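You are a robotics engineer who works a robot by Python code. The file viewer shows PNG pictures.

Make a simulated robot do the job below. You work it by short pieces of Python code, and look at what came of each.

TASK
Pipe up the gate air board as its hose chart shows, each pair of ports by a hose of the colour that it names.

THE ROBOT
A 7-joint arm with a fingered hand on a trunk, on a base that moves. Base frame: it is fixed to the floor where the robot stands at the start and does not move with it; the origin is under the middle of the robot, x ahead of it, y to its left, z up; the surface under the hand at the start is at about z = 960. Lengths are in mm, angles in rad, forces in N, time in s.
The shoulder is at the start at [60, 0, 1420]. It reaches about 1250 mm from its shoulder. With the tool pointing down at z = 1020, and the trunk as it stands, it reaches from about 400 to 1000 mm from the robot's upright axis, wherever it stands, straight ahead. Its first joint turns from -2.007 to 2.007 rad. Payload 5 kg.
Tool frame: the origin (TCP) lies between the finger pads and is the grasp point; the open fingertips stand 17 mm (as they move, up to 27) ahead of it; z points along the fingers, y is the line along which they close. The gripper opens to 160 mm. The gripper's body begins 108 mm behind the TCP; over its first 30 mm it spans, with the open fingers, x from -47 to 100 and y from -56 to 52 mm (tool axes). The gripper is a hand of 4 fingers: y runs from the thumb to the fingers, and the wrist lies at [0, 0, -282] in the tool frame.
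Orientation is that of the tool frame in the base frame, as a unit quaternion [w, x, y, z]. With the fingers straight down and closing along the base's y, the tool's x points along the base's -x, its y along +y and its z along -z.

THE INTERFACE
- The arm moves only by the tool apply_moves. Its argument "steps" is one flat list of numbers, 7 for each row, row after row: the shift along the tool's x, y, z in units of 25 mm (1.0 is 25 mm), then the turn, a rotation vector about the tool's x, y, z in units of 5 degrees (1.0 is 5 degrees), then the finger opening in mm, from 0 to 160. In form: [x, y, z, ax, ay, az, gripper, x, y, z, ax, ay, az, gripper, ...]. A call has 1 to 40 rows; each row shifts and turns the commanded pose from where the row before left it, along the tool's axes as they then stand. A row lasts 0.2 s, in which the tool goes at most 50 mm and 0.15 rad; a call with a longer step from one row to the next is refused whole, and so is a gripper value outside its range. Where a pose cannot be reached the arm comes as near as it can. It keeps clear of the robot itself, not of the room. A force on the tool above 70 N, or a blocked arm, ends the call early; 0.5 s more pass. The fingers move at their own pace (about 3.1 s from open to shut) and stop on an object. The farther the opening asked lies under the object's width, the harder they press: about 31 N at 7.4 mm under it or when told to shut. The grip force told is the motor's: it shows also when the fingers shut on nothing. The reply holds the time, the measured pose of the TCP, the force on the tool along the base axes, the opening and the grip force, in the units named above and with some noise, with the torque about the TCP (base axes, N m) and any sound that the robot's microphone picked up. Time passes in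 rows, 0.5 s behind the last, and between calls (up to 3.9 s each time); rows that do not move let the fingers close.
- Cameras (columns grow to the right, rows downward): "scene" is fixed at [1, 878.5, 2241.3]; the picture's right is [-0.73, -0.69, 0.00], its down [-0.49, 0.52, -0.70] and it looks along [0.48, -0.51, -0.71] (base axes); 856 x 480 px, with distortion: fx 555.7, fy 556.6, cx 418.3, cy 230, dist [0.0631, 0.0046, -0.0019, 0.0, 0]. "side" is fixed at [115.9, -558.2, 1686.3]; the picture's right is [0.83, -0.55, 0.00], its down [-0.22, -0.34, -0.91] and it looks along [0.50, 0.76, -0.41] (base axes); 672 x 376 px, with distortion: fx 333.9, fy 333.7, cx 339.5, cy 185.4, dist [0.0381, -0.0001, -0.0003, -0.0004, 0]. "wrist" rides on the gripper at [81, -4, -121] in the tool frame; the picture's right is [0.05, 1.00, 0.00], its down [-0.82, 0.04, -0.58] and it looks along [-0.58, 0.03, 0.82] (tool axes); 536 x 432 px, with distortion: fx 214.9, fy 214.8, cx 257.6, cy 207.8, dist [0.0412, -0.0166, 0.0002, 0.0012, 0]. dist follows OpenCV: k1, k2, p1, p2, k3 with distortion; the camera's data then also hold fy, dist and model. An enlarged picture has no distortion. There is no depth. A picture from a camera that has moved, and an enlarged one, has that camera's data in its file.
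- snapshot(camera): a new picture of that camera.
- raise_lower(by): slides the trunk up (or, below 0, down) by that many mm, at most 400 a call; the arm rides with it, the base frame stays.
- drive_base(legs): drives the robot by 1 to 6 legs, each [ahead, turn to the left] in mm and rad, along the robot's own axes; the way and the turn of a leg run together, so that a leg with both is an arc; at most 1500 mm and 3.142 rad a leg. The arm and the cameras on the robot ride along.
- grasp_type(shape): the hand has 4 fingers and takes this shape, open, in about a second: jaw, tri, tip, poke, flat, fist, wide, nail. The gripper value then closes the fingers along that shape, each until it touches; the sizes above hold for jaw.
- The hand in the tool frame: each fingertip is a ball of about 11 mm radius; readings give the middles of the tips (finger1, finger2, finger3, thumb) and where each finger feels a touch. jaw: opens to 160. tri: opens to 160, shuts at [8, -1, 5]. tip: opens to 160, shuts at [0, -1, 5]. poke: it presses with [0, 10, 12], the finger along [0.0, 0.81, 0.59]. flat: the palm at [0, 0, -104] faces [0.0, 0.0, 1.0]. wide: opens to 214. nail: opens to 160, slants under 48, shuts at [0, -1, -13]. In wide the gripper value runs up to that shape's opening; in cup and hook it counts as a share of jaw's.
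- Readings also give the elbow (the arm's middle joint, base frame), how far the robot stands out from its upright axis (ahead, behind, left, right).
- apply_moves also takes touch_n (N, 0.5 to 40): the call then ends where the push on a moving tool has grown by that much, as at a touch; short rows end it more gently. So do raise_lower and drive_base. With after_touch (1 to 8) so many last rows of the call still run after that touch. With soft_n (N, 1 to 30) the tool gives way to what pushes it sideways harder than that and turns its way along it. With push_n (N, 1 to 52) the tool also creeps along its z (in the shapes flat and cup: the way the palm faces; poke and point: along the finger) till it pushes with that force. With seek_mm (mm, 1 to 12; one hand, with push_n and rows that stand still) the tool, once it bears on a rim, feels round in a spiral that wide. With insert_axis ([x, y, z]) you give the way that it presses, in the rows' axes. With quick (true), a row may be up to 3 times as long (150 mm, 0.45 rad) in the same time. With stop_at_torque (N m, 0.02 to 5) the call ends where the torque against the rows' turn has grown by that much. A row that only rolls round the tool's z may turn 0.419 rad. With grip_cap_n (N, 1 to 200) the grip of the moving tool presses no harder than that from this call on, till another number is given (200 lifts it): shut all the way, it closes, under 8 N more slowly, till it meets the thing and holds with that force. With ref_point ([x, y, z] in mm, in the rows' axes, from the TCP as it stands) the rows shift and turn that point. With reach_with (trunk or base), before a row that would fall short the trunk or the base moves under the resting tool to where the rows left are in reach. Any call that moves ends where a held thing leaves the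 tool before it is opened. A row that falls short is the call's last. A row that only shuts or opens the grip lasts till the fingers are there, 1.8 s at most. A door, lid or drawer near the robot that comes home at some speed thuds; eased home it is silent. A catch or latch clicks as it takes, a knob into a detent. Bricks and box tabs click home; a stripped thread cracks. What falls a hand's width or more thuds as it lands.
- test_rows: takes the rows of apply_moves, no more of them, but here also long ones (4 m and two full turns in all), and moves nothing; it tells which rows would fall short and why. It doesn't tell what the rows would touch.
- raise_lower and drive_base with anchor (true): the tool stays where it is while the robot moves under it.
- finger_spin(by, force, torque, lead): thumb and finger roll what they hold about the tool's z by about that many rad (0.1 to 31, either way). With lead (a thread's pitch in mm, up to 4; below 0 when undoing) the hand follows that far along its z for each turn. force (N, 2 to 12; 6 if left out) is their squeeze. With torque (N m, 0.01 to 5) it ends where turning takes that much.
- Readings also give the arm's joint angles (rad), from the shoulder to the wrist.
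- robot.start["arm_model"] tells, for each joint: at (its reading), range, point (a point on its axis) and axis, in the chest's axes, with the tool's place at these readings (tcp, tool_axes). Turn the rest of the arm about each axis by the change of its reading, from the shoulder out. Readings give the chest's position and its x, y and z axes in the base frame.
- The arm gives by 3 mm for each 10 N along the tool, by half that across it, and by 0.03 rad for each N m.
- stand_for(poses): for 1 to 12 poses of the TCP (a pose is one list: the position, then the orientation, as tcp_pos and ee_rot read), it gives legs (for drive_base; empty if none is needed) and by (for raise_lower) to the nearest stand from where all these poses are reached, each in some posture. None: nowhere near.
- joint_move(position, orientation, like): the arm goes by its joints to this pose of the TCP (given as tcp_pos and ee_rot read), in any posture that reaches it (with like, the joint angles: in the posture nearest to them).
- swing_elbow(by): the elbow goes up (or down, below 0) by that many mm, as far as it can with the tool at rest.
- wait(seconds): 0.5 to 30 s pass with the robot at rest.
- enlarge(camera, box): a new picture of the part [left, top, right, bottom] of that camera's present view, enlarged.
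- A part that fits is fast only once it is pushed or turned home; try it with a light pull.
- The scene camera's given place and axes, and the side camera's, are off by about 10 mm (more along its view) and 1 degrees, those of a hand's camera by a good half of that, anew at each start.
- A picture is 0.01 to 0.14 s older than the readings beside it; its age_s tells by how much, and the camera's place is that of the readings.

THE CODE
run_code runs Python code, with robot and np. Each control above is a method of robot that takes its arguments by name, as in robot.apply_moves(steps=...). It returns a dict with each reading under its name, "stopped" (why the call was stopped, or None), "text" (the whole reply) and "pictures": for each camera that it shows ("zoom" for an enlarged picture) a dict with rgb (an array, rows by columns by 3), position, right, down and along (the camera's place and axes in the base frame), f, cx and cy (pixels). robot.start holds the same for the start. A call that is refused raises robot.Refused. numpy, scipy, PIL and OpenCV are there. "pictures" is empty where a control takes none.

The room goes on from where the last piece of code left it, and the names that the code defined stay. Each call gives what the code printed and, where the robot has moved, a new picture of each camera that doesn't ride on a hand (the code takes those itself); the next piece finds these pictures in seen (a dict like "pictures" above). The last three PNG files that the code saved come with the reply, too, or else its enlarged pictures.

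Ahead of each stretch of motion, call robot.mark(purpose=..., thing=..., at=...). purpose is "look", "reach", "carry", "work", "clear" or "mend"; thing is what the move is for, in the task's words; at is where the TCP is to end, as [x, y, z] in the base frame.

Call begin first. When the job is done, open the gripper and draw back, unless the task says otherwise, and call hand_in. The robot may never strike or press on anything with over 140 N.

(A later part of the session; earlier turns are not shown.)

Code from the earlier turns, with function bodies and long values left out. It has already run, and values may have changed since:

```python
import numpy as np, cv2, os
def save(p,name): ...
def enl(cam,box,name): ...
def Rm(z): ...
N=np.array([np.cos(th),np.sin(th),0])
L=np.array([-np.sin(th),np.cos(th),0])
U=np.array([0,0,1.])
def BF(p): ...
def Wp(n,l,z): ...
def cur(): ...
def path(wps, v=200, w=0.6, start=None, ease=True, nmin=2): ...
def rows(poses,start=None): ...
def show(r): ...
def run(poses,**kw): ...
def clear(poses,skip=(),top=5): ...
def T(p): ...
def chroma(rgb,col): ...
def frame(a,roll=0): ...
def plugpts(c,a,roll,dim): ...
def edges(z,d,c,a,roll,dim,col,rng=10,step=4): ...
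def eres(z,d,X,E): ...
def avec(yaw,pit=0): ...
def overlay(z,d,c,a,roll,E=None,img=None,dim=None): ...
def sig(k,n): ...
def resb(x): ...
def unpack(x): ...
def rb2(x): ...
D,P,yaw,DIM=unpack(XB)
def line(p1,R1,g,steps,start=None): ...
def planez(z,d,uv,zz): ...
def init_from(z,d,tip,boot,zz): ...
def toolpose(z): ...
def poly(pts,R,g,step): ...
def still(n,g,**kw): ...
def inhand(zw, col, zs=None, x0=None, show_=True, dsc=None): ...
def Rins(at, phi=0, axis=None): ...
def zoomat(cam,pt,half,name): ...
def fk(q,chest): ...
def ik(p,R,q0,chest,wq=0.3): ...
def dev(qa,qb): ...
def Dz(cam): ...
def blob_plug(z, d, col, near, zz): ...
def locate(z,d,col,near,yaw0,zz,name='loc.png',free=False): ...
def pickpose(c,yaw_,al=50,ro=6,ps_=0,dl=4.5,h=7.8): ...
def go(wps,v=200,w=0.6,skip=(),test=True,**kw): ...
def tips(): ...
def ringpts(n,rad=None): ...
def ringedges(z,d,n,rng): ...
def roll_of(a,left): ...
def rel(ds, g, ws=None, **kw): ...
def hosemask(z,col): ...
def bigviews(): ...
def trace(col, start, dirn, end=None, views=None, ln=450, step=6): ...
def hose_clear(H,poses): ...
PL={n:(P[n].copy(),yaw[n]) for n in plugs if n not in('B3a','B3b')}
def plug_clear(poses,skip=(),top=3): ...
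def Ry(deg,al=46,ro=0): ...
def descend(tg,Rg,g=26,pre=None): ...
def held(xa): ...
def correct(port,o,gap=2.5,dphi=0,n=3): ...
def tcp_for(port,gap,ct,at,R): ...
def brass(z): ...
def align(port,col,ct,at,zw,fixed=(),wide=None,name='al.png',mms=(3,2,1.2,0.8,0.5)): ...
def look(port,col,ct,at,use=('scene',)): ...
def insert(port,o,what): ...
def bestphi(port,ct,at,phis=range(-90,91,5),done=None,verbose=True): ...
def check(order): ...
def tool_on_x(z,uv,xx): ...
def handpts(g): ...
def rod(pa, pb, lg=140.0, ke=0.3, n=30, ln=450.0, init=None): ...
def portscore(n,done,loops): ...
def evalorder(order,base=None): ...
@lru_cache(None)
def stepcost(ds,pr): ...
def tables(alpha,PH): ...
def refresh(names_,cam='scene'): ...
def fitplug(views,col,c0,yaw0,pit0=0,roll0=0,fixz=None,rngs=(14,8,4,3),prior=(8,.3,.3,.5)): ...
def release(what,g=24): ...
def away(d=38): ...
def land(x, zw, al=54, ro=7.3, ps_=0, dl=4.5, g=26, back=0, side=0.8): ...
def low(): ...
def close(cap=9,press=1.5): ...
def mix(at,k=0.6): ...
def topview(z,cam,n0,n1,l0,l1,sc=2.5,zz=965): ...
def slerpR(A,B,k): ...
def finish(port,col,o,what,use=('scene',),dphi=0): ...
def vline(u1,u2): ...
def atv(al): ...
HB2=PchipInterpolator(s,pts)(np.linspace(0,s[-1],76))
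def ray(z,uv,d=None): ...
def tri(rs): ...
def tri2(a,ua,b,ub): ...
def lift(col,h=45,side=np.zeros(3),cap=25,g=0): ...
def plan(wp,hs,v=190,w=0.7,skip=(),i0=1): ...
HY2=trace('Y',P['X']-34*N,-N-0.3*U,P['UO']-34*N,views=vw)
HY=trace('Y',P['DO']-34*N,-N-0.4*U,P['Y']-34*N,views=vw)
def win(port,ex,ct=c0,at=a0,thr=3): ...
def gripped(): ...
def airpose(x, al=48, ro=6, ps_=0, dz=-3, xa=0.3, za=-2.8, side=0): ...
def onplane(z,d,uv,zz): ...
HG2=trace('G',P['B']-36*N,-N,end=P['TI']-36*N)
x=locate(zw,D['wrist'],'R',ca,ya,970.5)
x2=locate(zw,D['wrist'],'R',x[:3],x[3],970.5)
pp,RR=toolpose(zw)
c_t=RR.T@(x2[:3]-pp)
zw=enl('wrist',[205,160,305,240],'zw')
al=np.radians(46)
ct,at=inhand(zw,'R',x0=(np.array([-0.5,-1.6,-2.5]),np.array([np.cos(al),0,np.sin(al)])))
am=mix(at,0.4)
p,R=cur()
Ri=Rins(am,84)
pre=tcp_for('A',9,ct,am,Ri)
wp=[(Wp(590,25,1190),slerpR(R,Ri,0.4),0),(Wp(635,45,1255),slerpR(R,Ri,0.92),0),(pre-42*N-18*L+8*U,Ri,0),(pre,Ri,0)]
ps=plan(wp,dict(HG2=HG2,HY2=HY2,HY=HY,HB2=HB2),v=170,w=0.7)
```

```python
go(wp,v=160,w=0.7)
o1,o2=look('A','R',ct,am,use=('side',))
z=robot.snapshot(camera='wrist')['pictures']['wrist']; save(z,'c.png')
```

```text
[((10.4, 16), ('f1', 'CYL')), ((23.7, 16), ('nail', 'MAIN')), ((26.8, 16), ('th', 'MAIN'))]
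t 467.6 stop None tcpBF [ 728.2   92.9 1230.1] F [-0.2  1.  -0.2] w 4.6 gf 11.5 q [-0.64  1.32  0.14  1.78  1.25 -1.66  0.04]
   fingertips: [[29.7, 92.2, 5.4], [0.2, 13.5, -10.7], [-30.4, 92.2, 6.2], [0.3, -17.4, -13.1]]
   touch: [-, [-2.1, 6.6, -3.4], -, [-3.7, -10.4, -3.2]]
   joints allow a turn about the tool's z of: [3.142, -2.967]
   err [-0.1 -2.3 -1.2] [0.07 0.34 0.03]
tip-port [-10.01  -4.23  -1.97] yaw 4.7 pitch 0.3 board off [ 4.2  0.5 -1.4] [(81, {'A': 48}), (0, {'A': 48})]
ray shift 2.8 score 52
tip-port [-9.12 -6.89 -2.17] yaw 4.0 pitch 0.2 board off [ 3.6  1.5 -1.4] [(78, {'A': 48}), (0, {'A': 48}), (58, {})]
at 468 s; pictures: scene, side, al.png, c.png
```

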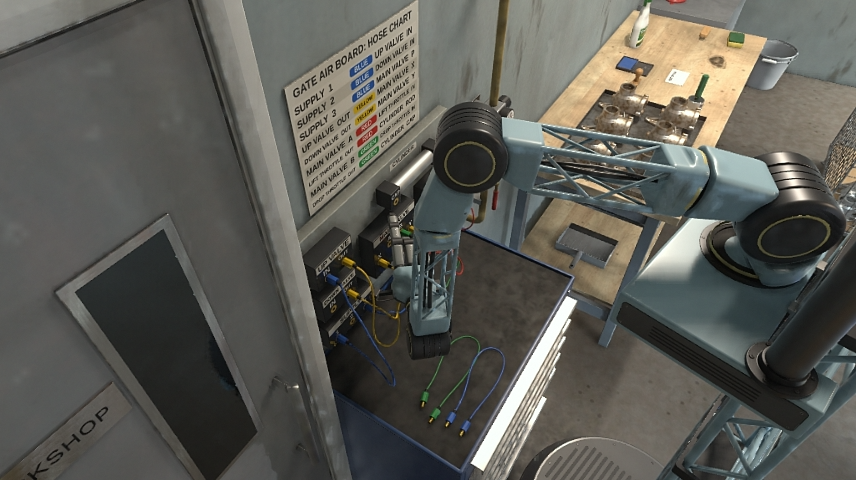

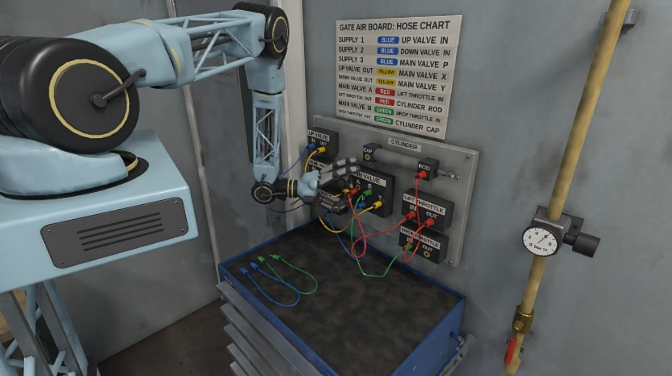

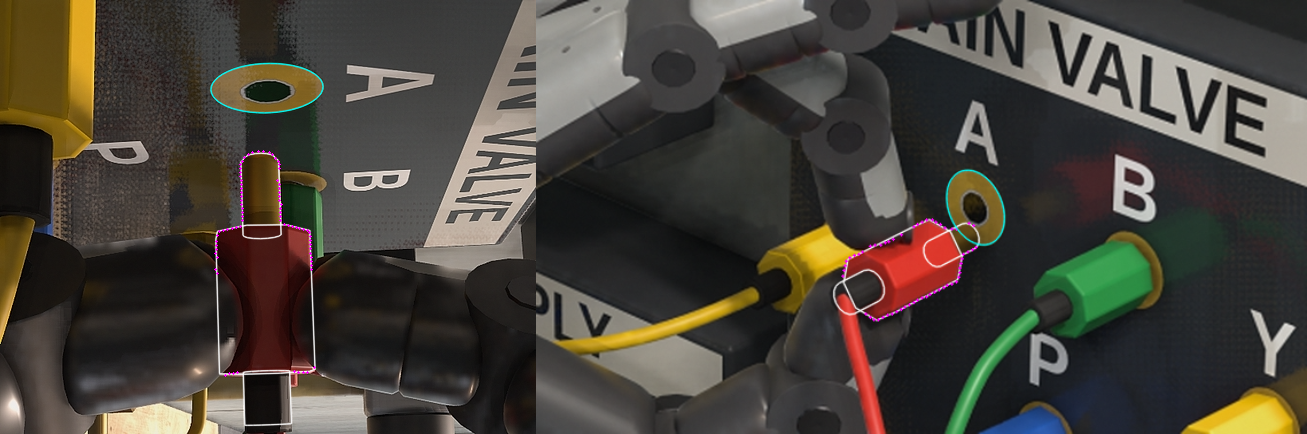

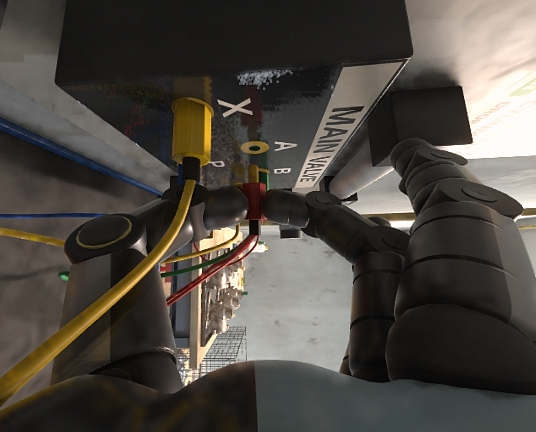

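```python
ct2,at2=held(o2[2]); o=bestphi('A',ct2,at2,phis=range(78,92,2))
o1,o2=finish('A','R',o2,('red','MAIN VALVE A'),use=('side',))
zoomat('side',P['A']-20*N,28,'a')
```

```text
A 78:1f1/CYL 80:4f1/CYL 82:7 84:8 86:3cam/DO 88:-1cam/DO
held [-0.4 -0.9 -1.9] alpha 41.4 move [6.  8.6 2.3] turn 4.0
t 469.6 stop None tcpBF [ 734.3  102.3 1234.1] F [ 0.5 -0.5  0. ] w 5.1 gf 10.9 q [-0.64  1.33  0.17  1.72  1.32 -1.67 -0.02]
   fingertips: [[30.4, 93.9, 4.5], [0.2, 13.5, -10.7], [-29.7, 94.1, 4.8], [0.3, -17.4, -13.1]]
   touch: [-, [-2.2, 6.3, -3.1], -, [-2.8, -10.0, -2.5]]
   joints allow a turn about the tool's z of: [3.142, -2.967]
tip-port [-4.06  3.04  0.27] yaw 0.1 pitch 0.7 board off [ 3.7  0.4 -1.8] [(77, {'A': 44}), (0, {'A': 44})]
ray shift 4.2 score 53
tip-port [-3.26 -0.18  0.06] yaw -0.9 pitch 0.5 board off [ 2.9  2.3 -1.7] [(73, {'A': 44}), (0, {'A': 44}), (60, {})]
t 471.8 stop stopped in row 7: the force on the tool changed by as much as was asked; the commanded pose now lies on the row's line, as far along as the tool got tcpBF [ 743.8  103.2 1233.5] F [-0.3 -0.4  0.4] w 3.8 gf 22.4 q [-0.64  1.33  0.16  1.7   1.31 -1.66 -0.04]
   fingertips: [[30.4, 93.9, 4.5], [0.2, 13.5, -10.7], [-30.1, 95.7, 4.5], [0.3, -17.4, -13.1]]
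   touch: [-, [-2.9, 5.3, -1.8], -, [-2.8, -10.7, -1.3]]
   joints allow a turn about the tool's z of: [3.142, -2.967]
   stopped in row 7: the force on the tool changed by as much as was asked; the commanded pose now lies on the row's line, as far along as the tool got
depth 6.2
t 473.5 stop None tcpBF [ 751.3  103.5 1233.1] F [-16.4  -1.3   1.3] w 3.6 gf 24.7 q [-0.64  1.34  0.16  1.67  1.31 -1.65 -0.06]
   fingertips: [[30.2, 93.3, 5.5], [0.2, 13.5, -10.7], [-29.9, 93.5, 4.8], [0.3, -17.4, -13.1]]
   touch: [-, [-3.1, 6.1, -0.7], -, [-2.8, -10.1, -0.8]]
   joints allow a turn about the tool's z of: [3.142, -2.967]
   heard: snap
depth 13.7
SNAP A
at 474 s; pictures: scene, side, al.png, zw.png, a.png
```

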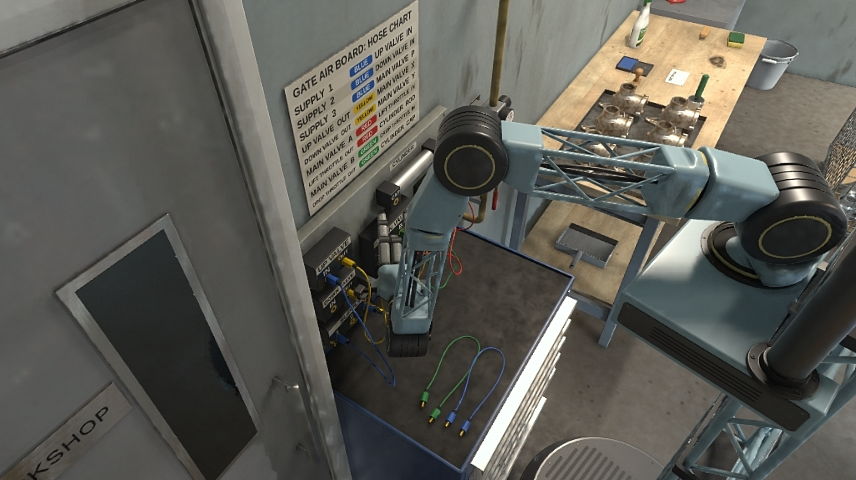

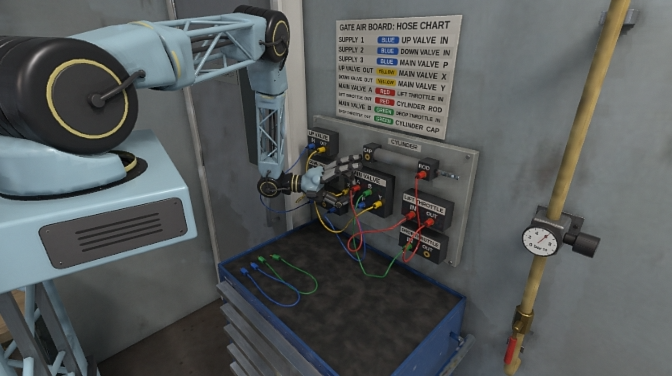

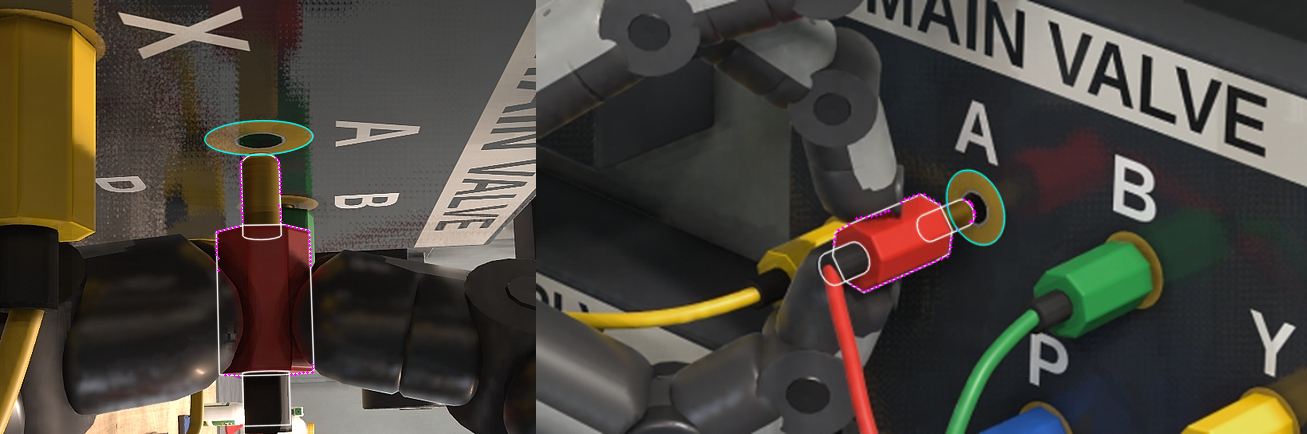

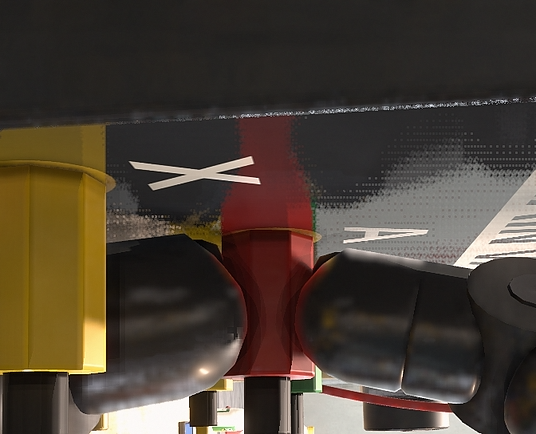

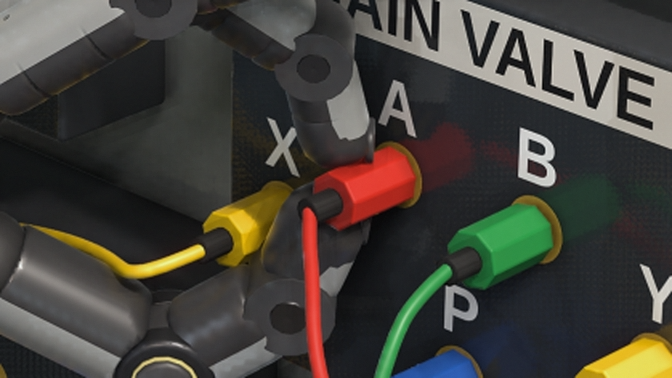

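```python
release('red plug in MAIN VALVE A')
refresh(['G1a','G1b','B1a','B1b'])
zoomat('scene',Wp(475,200,971),62,'a')
cg,yg=PL['G1a']
for al_ in (52,46):
  for ps_ in (30,20,10,0,-10,-18,-25):
    for dl in (5.5,8):
        tg,Rg=pickpose(cg,yg,al=al_,ro=6.9 if al_==52 else 5.2,ps_=ps_,dl=dl)
        print(al_,ps_,dl,plug_clear([(tg,Rg,22)],skip=('G1a',))[:2])
```

```text
t 475.2 stop None tcpBF [ 748.9  102.9 1233.6] F [-0.5 -0.1  1. ] w 26.3 gf 0.0 q [-0.64  1.33  0.16  1.69  1.31 -1.66 -0.04]
   fingertips: [[30.0, 124.2, -15.4], [1.1, 21.3, -11.9], [-30.6, 124.5, -13.8], [-0.4, -26.6, -14.0]]
   joints allow a turn about the tool's z of: [3.142, -2.967]
G1a plug [539.5 284.3 971. ] yaw 108.9 pitch 0.0 roll -2.7 inl 73 80
G1b plug [495.1 308.3 971. ] yaw 89.8 pitch -0.1 roll -4.3 inl 109 114
B1a plug [457.9 296.  971. ] yaw 89.8 pitch 0.1 roll -0.8 inl 109 110
B1b plug [418.4 295.8 971. ] yaw 89.9 pitch 0.3 roll -1.7 inl 100 107
52 30 5.5 [((-8.5, 0), ('th', 'G1b')), ((5.5, 0), ('th', 'B1a'))]
52 30 8 [((-6.7, 0), ('th', 'G1b')), ((6.8, 0), ('th', 'B1a'))]
52 20 5.5 [((-1.2, 0), ('th', 'G1b')), ((12.8, 0), ('th', 'B1a'))]
52 20 8 [((1.0, 0), ('th', 'G1b')), ((14.7, 0), ('th', 'B1a'))]
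52 10 5.5 [((6.1, 0), ('th', 'G1b')), ((20.0, 0), ('th', 'B1a'))]
52 10 8 [((8.6, 0), ('th', 'G1b')), ((22.0, 0), ('th', 'B1a'))]
52 0 5.5 [((12.9, 0), ('th', 'G1b')), ((23.0, 0), ('nail', 'G1b'))]
52 0 8 [((15.4, 0), ('th', 'G1b')), ((24.7, 0), ('nail', 'G1b'))]
52 -10 5.5 [((18.9, 0), ('th', 'G1b')), ((23.4, 0), ('nail', 'G1b'))]
52 -10 8 [((21.3, 0), ('th', 'G1b')), ((25.2, 0), ('nail', 'G1b'))]
52 -18 5.5 [((16.1, 0), ('wr', 'P')), ((23.2, 0), ('th', 'G1b'))]
52 -18 8 [((14.8, 0), ('wr', 'P')), ((25.4, 0), ('th', 'G1b'))]
52 -25 5.5 [((5.1, 0), ('wr', 'P')), ((20.7, 0), ('wr', 'X'))]
52 -25 8 [((3.4, 0), ('wr', 'P')), ((21.1, 0), ('wr', 'X'))]
46 30 5.5 [((-7.4, 0), ('th', 'G1b')), ((8.2, 0), ('th', 'B1a'))]
46 30 8 [((-5.9, 0), ('th', 'G1b')), ((9.5, 0), ('th', 'B1a'))]
46 20 5.5 [((-0.8, 0), ('th', 'G1b')), ((14.0, 0), ('th', 'B1a'))]
46 20 8 [((1.3, 0), ('th', 'G1b')), ((15.5, 0), ('th', 'B1a'))]
46 10 5.5 [((6.3, 0), ('th', 'G1b')), ((20.3, 0), ('th', 'B1a'))]
46 10 8 [((8.7, 0), ('th', 'G1b')), ((22.2, 0), ('th', 'B1a'))]
46 0 5.5 [((13.0, 0), ('th', 'G1b')), ((23.0, 0), ('nail', 'G1b'))]
46 0 8 [((15.4, 0), ('th', 'G1b')), ((24.7, 0), ('nail', 'G1b'))]
46 -10 5.5 [((18.9, 0), ('th', 'G1b')), ((23.4, 0), ('nail', 'G1b'))]
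46 -10 8 [((21.3, 0), ('th', 'G1b')), ((25.1, 0), ('nail', 'G1b'))]
46 -18 5.5 [((22.5, 0), ('wr', 'P')), ((23.2, 0), ('th', 'G1b'))]
46 -18 8 [((20.8, 0), ('wr', 'P')), ((25.4, 0), ('th', 'G1b'))]
46 -25 5.5 [((9.4, 0), ('wr', 'X')), ((13.9, 0), ('wr', 'P'))]
46 -25 8 [((9.2, 0), ('wr', 'X')), ((11.8, 0), ('wr', 'P'))]
at 475 s; pictures: scene, side, a.png
```

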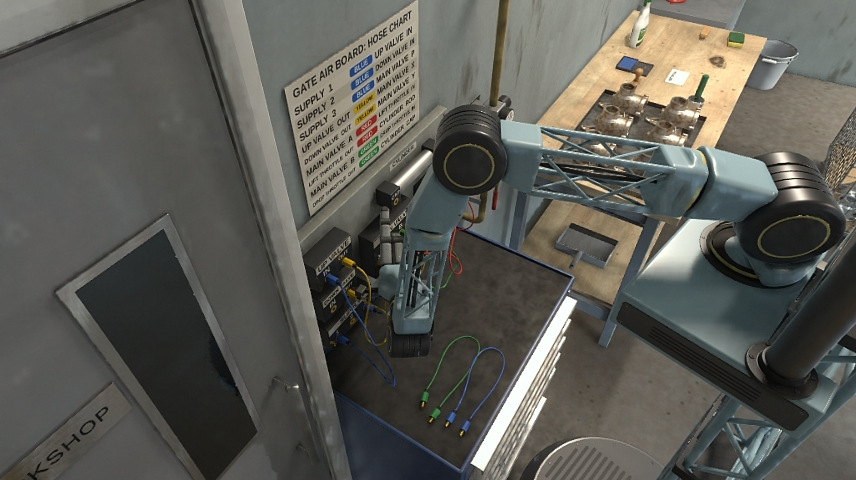

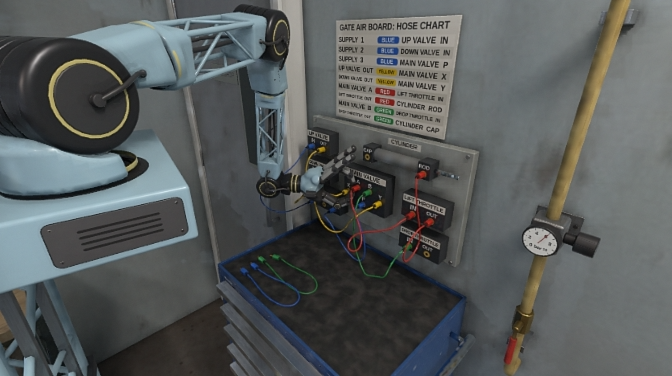

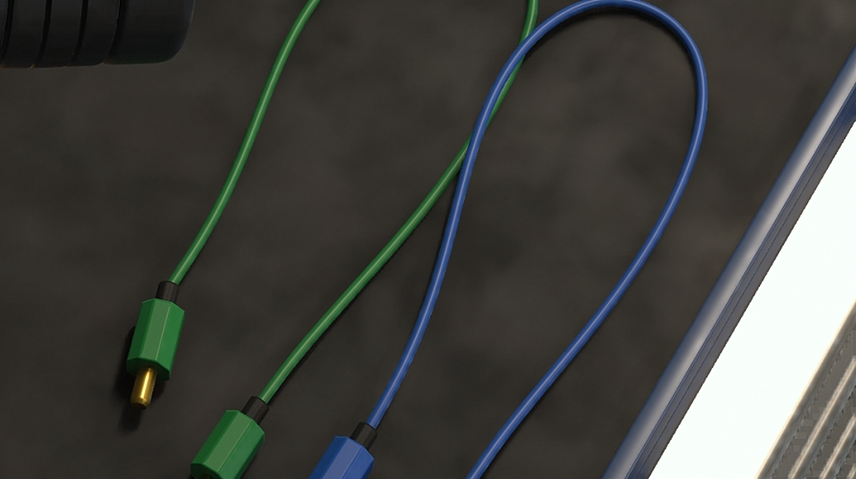

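```python
p,R=cur()
tg,Rg=pickpose(cg,yg,al=47,ro=5.5,ps_=13,dl=6)
wp=[(p-42*N+7*L+2*U,R,24),(Wp(650,85,1255),slerpR(R,Rg,0.08),24),(Wp(570,70,1235),slerpR(R,Rg,0.45),24)]
ps=plan(wp,dict(HG2=HG2,HY=HY),v=170,w=0.75,i0=0)
go(wp,v=170,w=0.75)
vw=bigviews()
HY2=trace('Y',P['X']-36*N,-N,end=P['UO']-36*N,views=vw); os.replace('tr.png','a.png')
HR2=trace('R',P['A']-36*N,-U,end=P['LI']-36*N,views=vw); os.replace('tr.png','b.png')
HB2=trace('B',P['S1']-36*N,-N,end=P['UI']-36*N,views=vw); os.replace('tr.png','c.png')
for H in (HY2,HR2,HB2): print([BF(h).round().astype(int).tolist() for h in H[::6]])
```

```text
rows 11
HG2 [((48, 0, 0), 'nail'), ((52, 0, 0), 'f2')]
HY [((7, 0, 9), 'palm'), ((12, 0, 0), 'cam')]
[((7.1, 0), ('nail', 'A')), ((7.4, 0), ('f2', 'A')), ((7.5, 0), ('th', 'X'))]
[((13.0, 0), ('nail', 'MAIN')), ((15.8, 0), ('th', 'MAIN')), ((18.7, 0), ('f2', 'MAIN'))]
every row is in reach
[((13.0, 0), ('nail', 'MAIN')), ((15.8, 0), ('th', 'MAIN')), ((18.7, 0), ('f2', 'MAIN'))]
t 478.0 stop None tcpBF [ 570.    71.5 1235.3] F [-0.6  0.6 -0.6] w 23.9 gf 0.0 q [-0.37  0.98  0.14  2.54  0.34 -1.27  0.35]
   fingertips: [[29.8, 125.1, -15.0], [1.1, 21.3, -11.9], [-29.8, 124.5, -14.2], [-0.2, -25.0, -14.2]]
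   joints allow a turn about the tool's z of: [3.665, -4.363]
   err [0.  1.5 0.3] [ 0.14 -0.02 -0.48]
[[722, 145, 1208], [696, 165, 1199], [674, 193, 1200], [647, 217, 1199], [621, 241, 1201], [603, 265, 1220], [592, 280, 1250], [582, 294, 1282], [579, 301, 1316], [603, 286, 1337], [633, 268, 1343], [668, 267, 1338], [703, 270, 1329]]
[[722, 102, 1233], [706, 79, 1212], [683, 54, 1200], [667, 26, 1185], [655, 0, 1163], [641, -22, 1139], [618, -24, 1115], [607, 8, 1115], [630, 14, 1136], [645, -10, 1156], [660, -40, 1169], [670, -71, 1184], [686, -98, 1201]]
[[722, 326, 1108], [687, 331, 1108], [652, 339, 1109], [617, 349, 1109], [585, 361, 1118], [563, 374, 1142], [558, 379, 1177], [574, 374, 1207], [603, 365, 1227], [633, 353, 1243], [662, 343, 1261], [690, 336, 1283], [712, 329, 1310]]
at 478 s; pictures: scene, side, a.png, b.png, c.png
```

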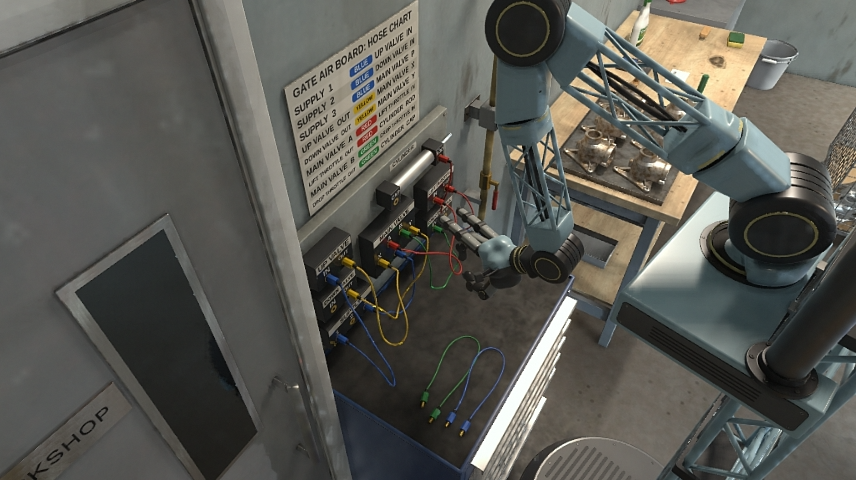

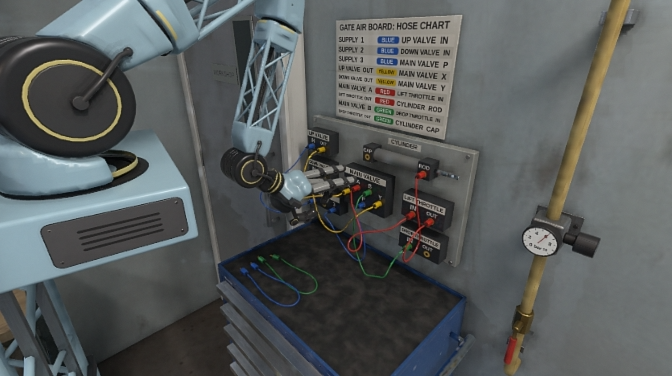

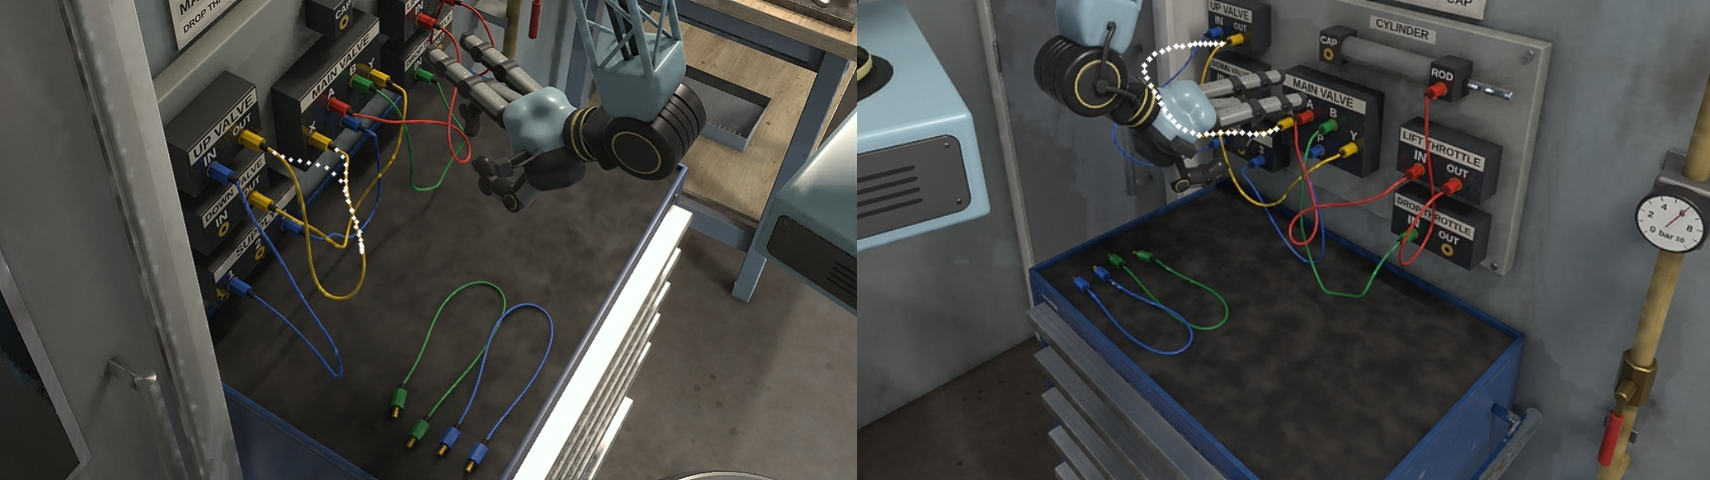

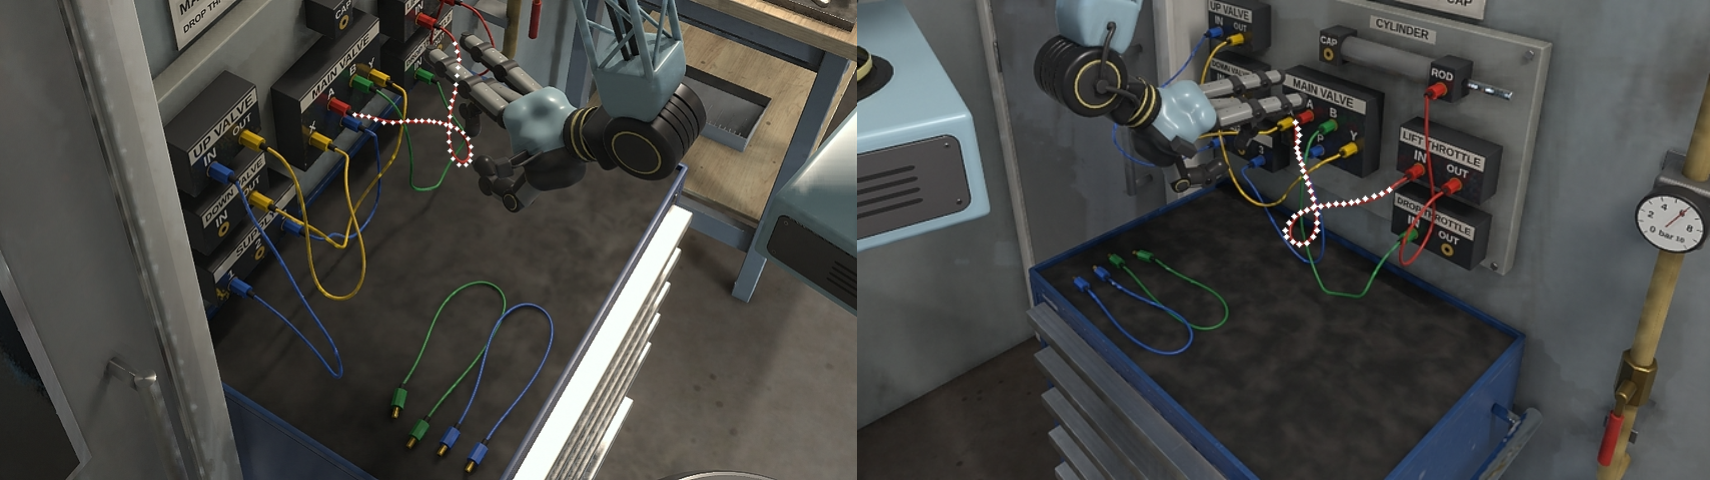

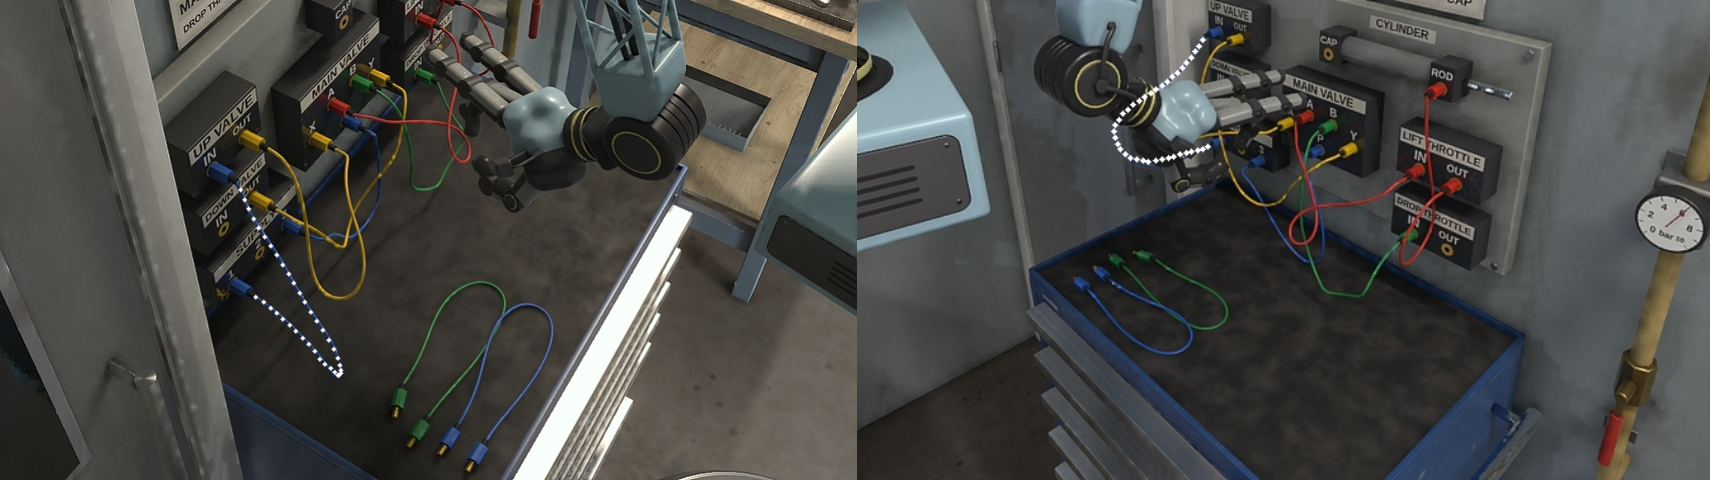

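```python
p,R=cur()
robot.mark(purpose='reach',thing='plug of the second green hose',at=tg.round().tolist())
wp=[(Wp(522,140,1150),slerpR(R,Rg,0.55),24),(Wp(522,245,1030),slerpR(R,Rg,0.97),23),(tg+22*U,Rg,23)]
ps=plan(wp,dict(HG2=HG2,HY=HY,HR2=HR2,HB2=HB2,HY2=HY2[:28]),v=190,w=0.75,skip=('G1a',))
go(wp,v=190,w=0.75)
zw=enl('wrist',[170,125,360,275],'zw'); x=locate(zw,D['wrist'],'G',cg,yg,970.5)
```

```text
rows 13
HG2 [((47, 3, 10), 'f3'), ((58, 11, 18), 'wr')]
HY [((31, 7, 22), 'f1'), ((32, 7, 30), 'f3')]
HR2 [((45, 11, 44), 'wr'), ((47, 3, 14), 'f3')]
HB2 [((63, 9, 11), 'f1'), ((103, 11, 26), 'cam')]
HY2 [((38, 5, 15), 'f1'), ((76, 11, 22), 'palm')]
[((18.5, 11), ('th', 'G1b')), ((28.7, 11), ('th', 'B1a')), ((32.7, 11), ('nail', 'G1b'))]
[((19.9, 11), ('f3', 'tray')), ((22.7, 11), ('nail', 'tray')), ((24.6, 11), ('th', 'tray'))]
every row is in reach
[((19.9, 12), ('f3', 'tray')), ((22.7, 12), ('nail', 'tray')), ((24.6, 12), ('th', 'tray'))]
t 481.6 stop None tcpBF [540.1 287.2 991. ] F [-0.  -0.1  0.9] w 23.9 gf 0.1 q [ 0.03  1.51  0.42  1.83 -1.55 -0.39  1.2 ]
   fingertips: [[29.8, 125.1, -15.0], [1.1, 21.3, -11.9], [-29.8, 124.5, -14.2], [-0.2, -25.0, -14.2]]
   joints allow a turn about the tool's z of: [1.745, -4.712]
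   err [-3.2 -0.7  1.4] [-0.23  0.28  0.33]
plug [538.7 287.3 970.5] yaw 109.0 pitch 0.1 roll -2.3 inl 81 83
at 482 s; pictures: scene, side, zw.png, loc.png
```

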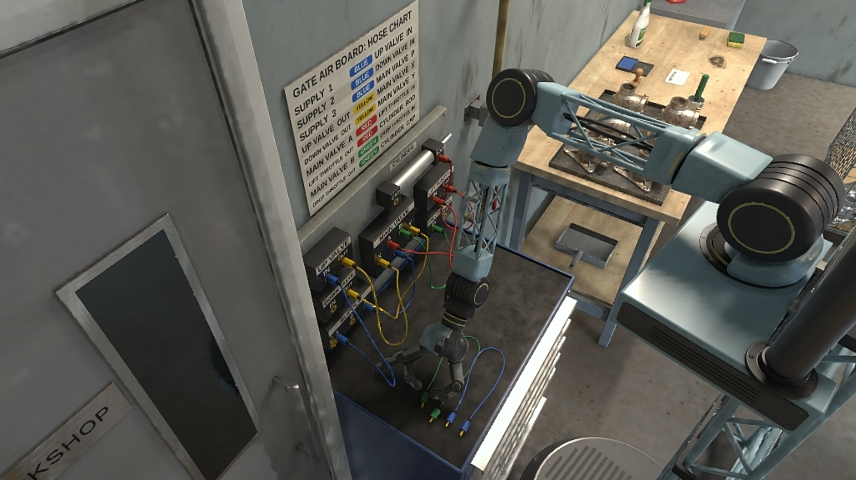

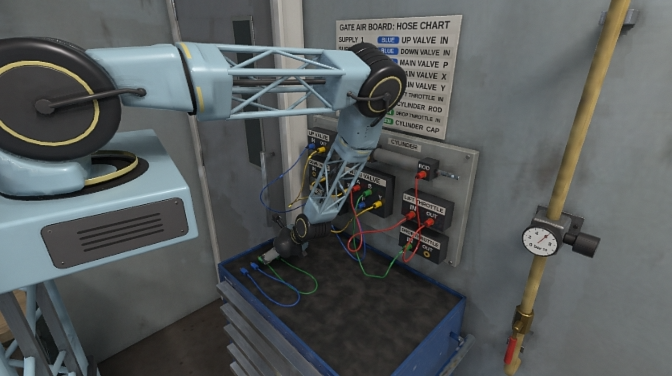

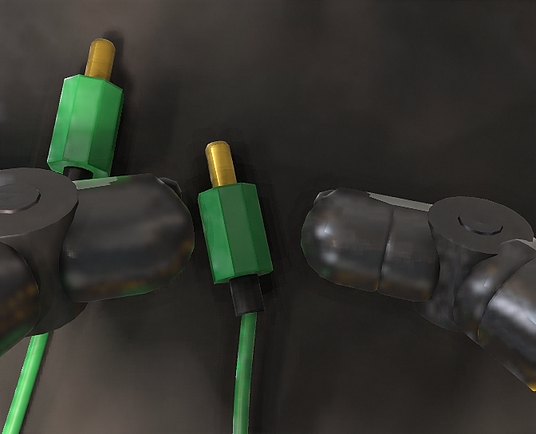

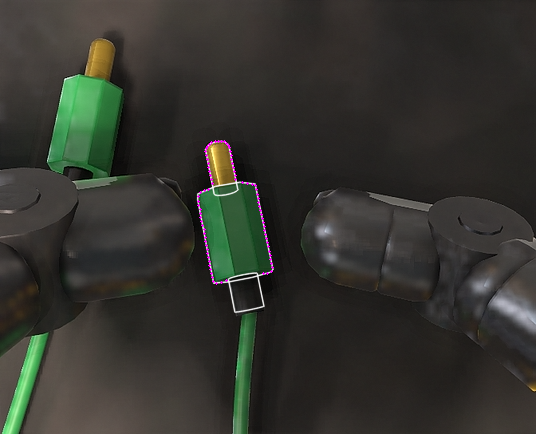

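```python
land(x,zw,al=47,ro=5.5,ps_=13,dl=6,side=1.8,g=23); print(low())
if low()<979: close(); print(gripped())
zw=enl('wrist',[190,140,320,245],'zw')
```

```text
shift [2.3 3.  0. ] h 22.6 turn 0.0
t 483.7 stop stopped in row 7: the force on the tool changed by as much as was asked; the commanded pose now lies on the row's line, as far along as the tool got tcpBF [543.9 289.5 968.1] F [0.2 1.  2.5] w 24.2 gf 0.1 q [ 0.02  1.55  0.41  1.78 -1.55 -0.39  1.19]
   fingertips: [[29.8, 125.1, -15.0], [1.1, 21.3, -11.9], [-29.8, 124.5, -14.2], [-0.1, -23.8, -14.6]]
   touch: [-, -, [-36.5, 123.3, -9.1], -]
   joints allow a turn about the tool's z of: [1.745, -4.189]
   stopped in row 7: the force on the tool changed by as much as was asked; the commanded pose now lies on the row's line, as far along as the tool got
tips [[663.4, 312.3, 1012.5], [564.9, 283.9, 979.2], [671.6, 272.6, 968.7], [520.5, 276.2, 975.6]]
977.3844570055501
t 485.8 stop None tcpBF [545.9 288.5 968.4] F [ 2.6 -0.3  6.8] w 8.4 gf 9.2 q [ 0.03  1.55  0.41  1.78 -1.52 -0.39  1.14]
   mean force: [1.77, -0.19, 6.37]
   fingertips: [[30.3, 103.7, 0.9], [-0.4, 13.4, -11.4], [-30.0, 121.8, -10.3], [0.3, -19.2, -14.2]]
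   touch: [-, [-0.6, 6.0, -4.9], [-36.3, 120.0, -5.8], [-2.6, -9.8, -4.7]]
   joints allow a turn about the tool's z of: [1.745, -4.189]
tips [[643.6, 320.7, 1001.6], [559.2, 281.3, 977.4], [670.9, 273.8, 967.8], [526.9, 276.3, 976.1]]
True
at 486 s; pictures: scene, side, zw.png
```

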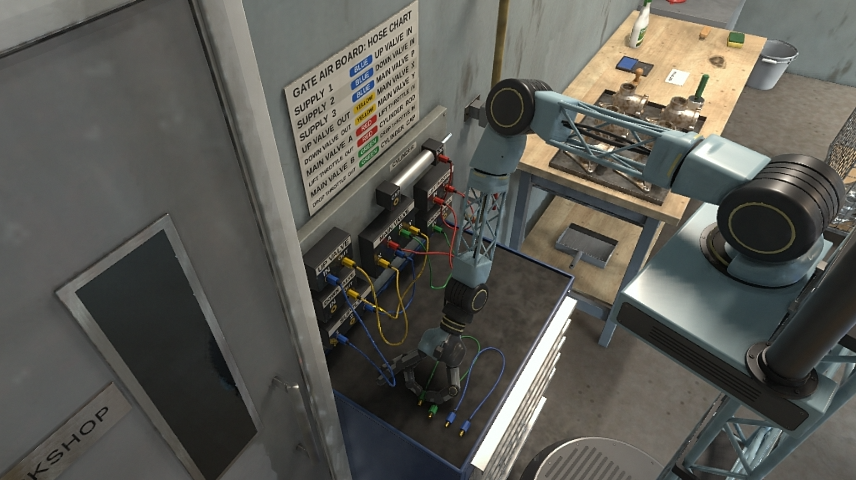

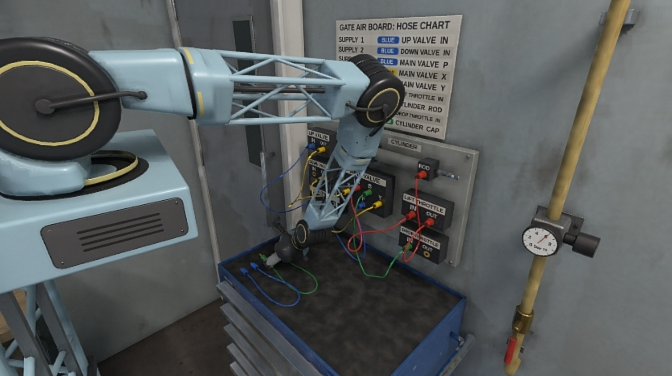

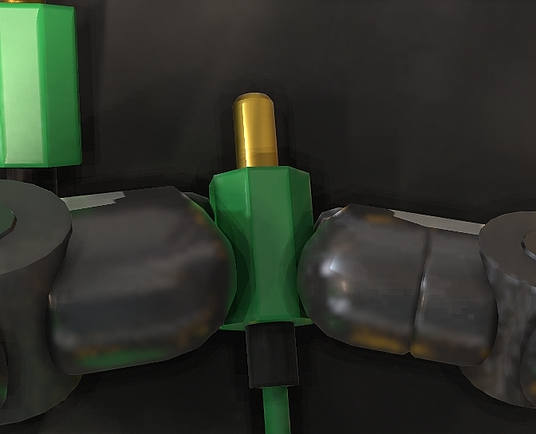

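```python
del PL['G1a']
robot.mark(purpose='carry',thing='green plug to DROP THROTTLE OUT',at=(P['TO']-20*N).round().tolist())
ct,at=lift('G',60,-12*N-50*L)
am=mix(at,0.4); o=bestphi('TO',ct,am)
HR1=trace('R',P['ROD']-36*N,-U,end=P['LO']-36*N,views=(robot.enlarge(camera='scene',box=[380,130,560,260])['pictures']['zoom'],robot.enlarge(camera='side',box=[360,150,480,280])['pictures']['zoom']))[::-1]
print([BF(h).round().astype(int).tolist() for h in HR1[::5]])
```

```text
t 487.4 stop None tcpBF [ 531.4  240.1 1024.6] F [ 0.  -0.8 -0.8] w 5.6 gf 11.0 q [ 0.09  1.42  0.37  1.92 -1.6  -0.43  1.22]
   fingertips: [[30.4, 92.6, 4.3], [-0.3, 13.5, -10.7], [-30.3, 97.0, 3.7], [-0.2, -17.9, -12.8]]
   touch: [-, [-0.5, 5.9, -3.3], -, [-2.1, -10.6, -2.5]]
   joints allow a turn about the tool's z of: [1.745, -5.236]
in hand c [ 0.2 -0.9 -0.1] alpha 41.0 side -5.3 sd [0.  0.1 0.2] [0.1 0.3] off [0. 0. 0.] n 109 0
TO -90:11 -85:14 -80:14 -75:14 -70:10 -65:7 -60:8 -55:11 -50:13 -45:14 -40:14 -35:14 -30:14 -25:11 -20:10 -15:9 -10:4 -5:-0th/TI
[[736, -171, 1223], [707, -172, 1217], [682, -169, 1201], [664, -163, 1178], [657, -160, 1149], [669, -149, 1125], [693, -132, 1119], [720, -122, 1126], [741, -124, 1146], [750, -136, 1172], [746, -141, 1201], [737, -140, 1229], [730, -138, 1258], [726, -137, 1288], [724, -136, 1318], [721, -132, 1348]]
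at 487 s; pictures: scene, side, ih.png, tr.png
```

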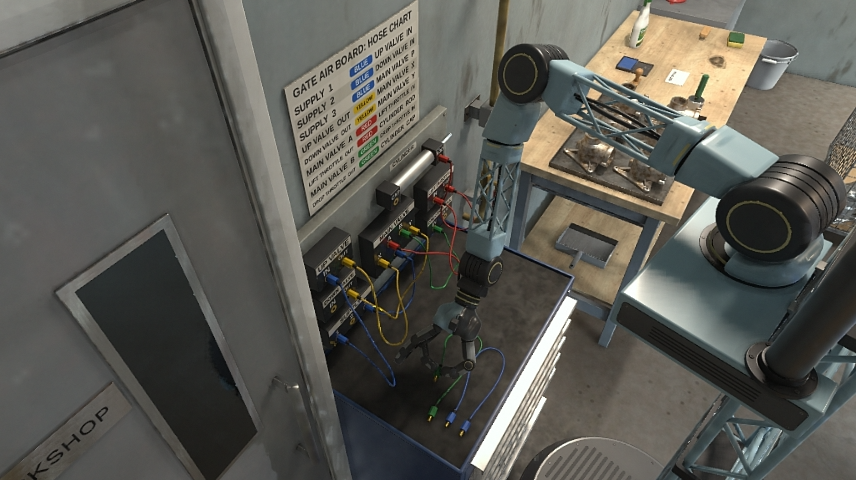

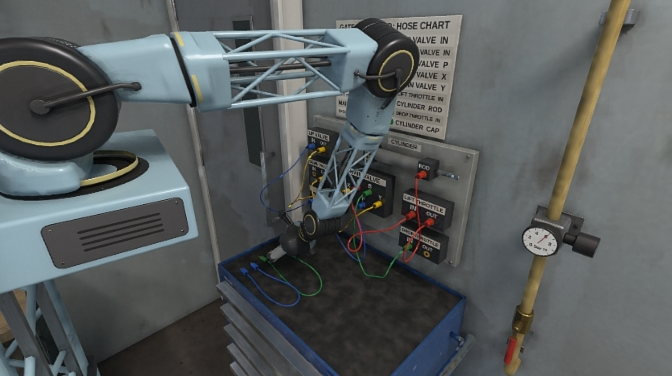

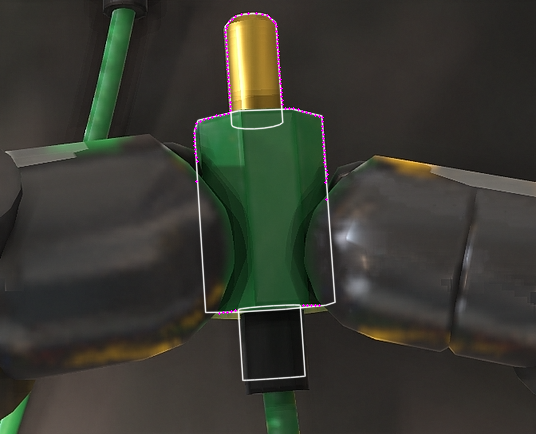

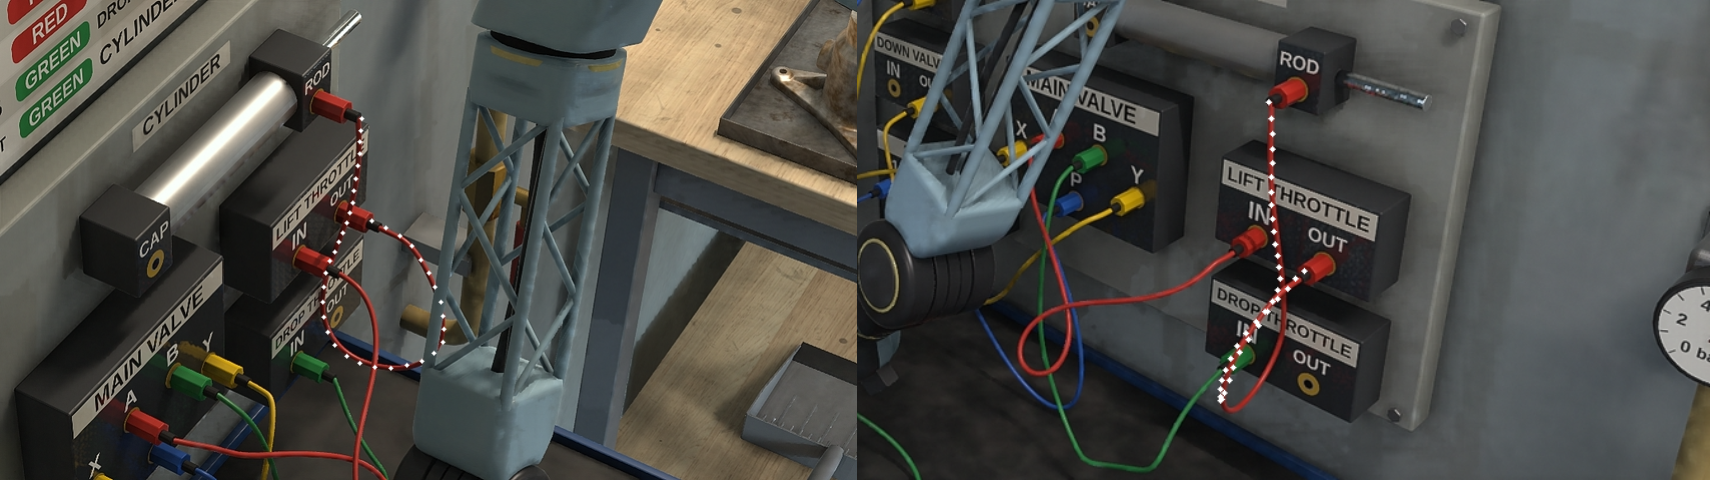

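```python
p,R=cur()
Ri=Rins(am,-45); pre=tcp_for('TO',9,ct,am,Ri)-1*L; print(BF(pre))
wp=[(Wp(497,70,1075),slerpR(R,Ri,0.25),0),(Wp(530,-125,1092),slerpR(R,Ri,0.62),0),(Wp(625,-232,1102),slerpR(R,Ri,0.97),0),(pre-28*N-45*L,Ri,0),(pre,Ri,0)]
ps=plan(wp,dict(HG2=HG2,HR2=HR2,HR1=HR1),v=170,w=0.7)
go(wp,v=170,w=0.7)
o1,o2=look('TO','G',ct,am,use=('scene',))
zoomat('scene',Wp(580,60,1020),110,'a')
```

```text
[ 724.6 -175.8 1104.2]
rows 23
HG2 [((42, 21, 75), 'th'), ((52, 21, 75), 'nail')]
HR2 [((15, 6, 40), 'f1'), ((34, 21, 75), 'th')]
HR1 [((-8, 21, 12), 'th'), ((30, 21, 12), 'palm')]
[((31.4, 20), ('th', 'LO')), ((39.5, 21), ('th', 'TI')), ((41.7, 21), ('th', 'LI'))]
[((26.8, 21), ('nail', 'DROP')), ((29.6, 21), ('th', 'DROP')), ((31.4, 21), ('f2', 'DROP'))]
every row is in reach
[((26.8, 22), ('nail', 'DROP')), ((29.6, 22), ('th', 'DROP')), ((31.4, 22), ('f2', 'DROP'))]
t 492.5 stop None tcpBF [ 726.3 -176.2 1105.5] F [0.9 0.1 0.4] w 5.0 gf 10.8 q [ 0.55  1.29  0.2   1.78 -1.38 -0.77  2.64]
   fingertips: [[30.2, 93.8, 5.3], [-0.3, 13.5, -10.7], [-30.2, 93.4, 4.9], [-0.2, -17.9, -12.8]]
   touch: [-, [-2.3, 5.9, -2.7], -, [-1.5, -9.4, -3.1]]
   joints allow a turn about the tool's z of: [0.349, -6.283]
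   err [ 1.6 -0.4  1.3] [-0.03  0.1   0.15]
tip-port [-9.25 -1.54  2.33] yaw 1.2 pitch 0.8 board off [ 4.2 -4.6 -1.6] [(80, {'TO': 48}), (0, {'TO': 48})]
ray shift 0.7 score 52
tip-port [-9.13 -0.74  1.5 ] yaw 1.7 pitch 0.4 board off [ 4.2 -4.7 -1.5] [(85, {'TO': 48}), (0, {'TO': 48}), (57, {})]
at 493 s; pictures: scene, side, al.png, a.png
```

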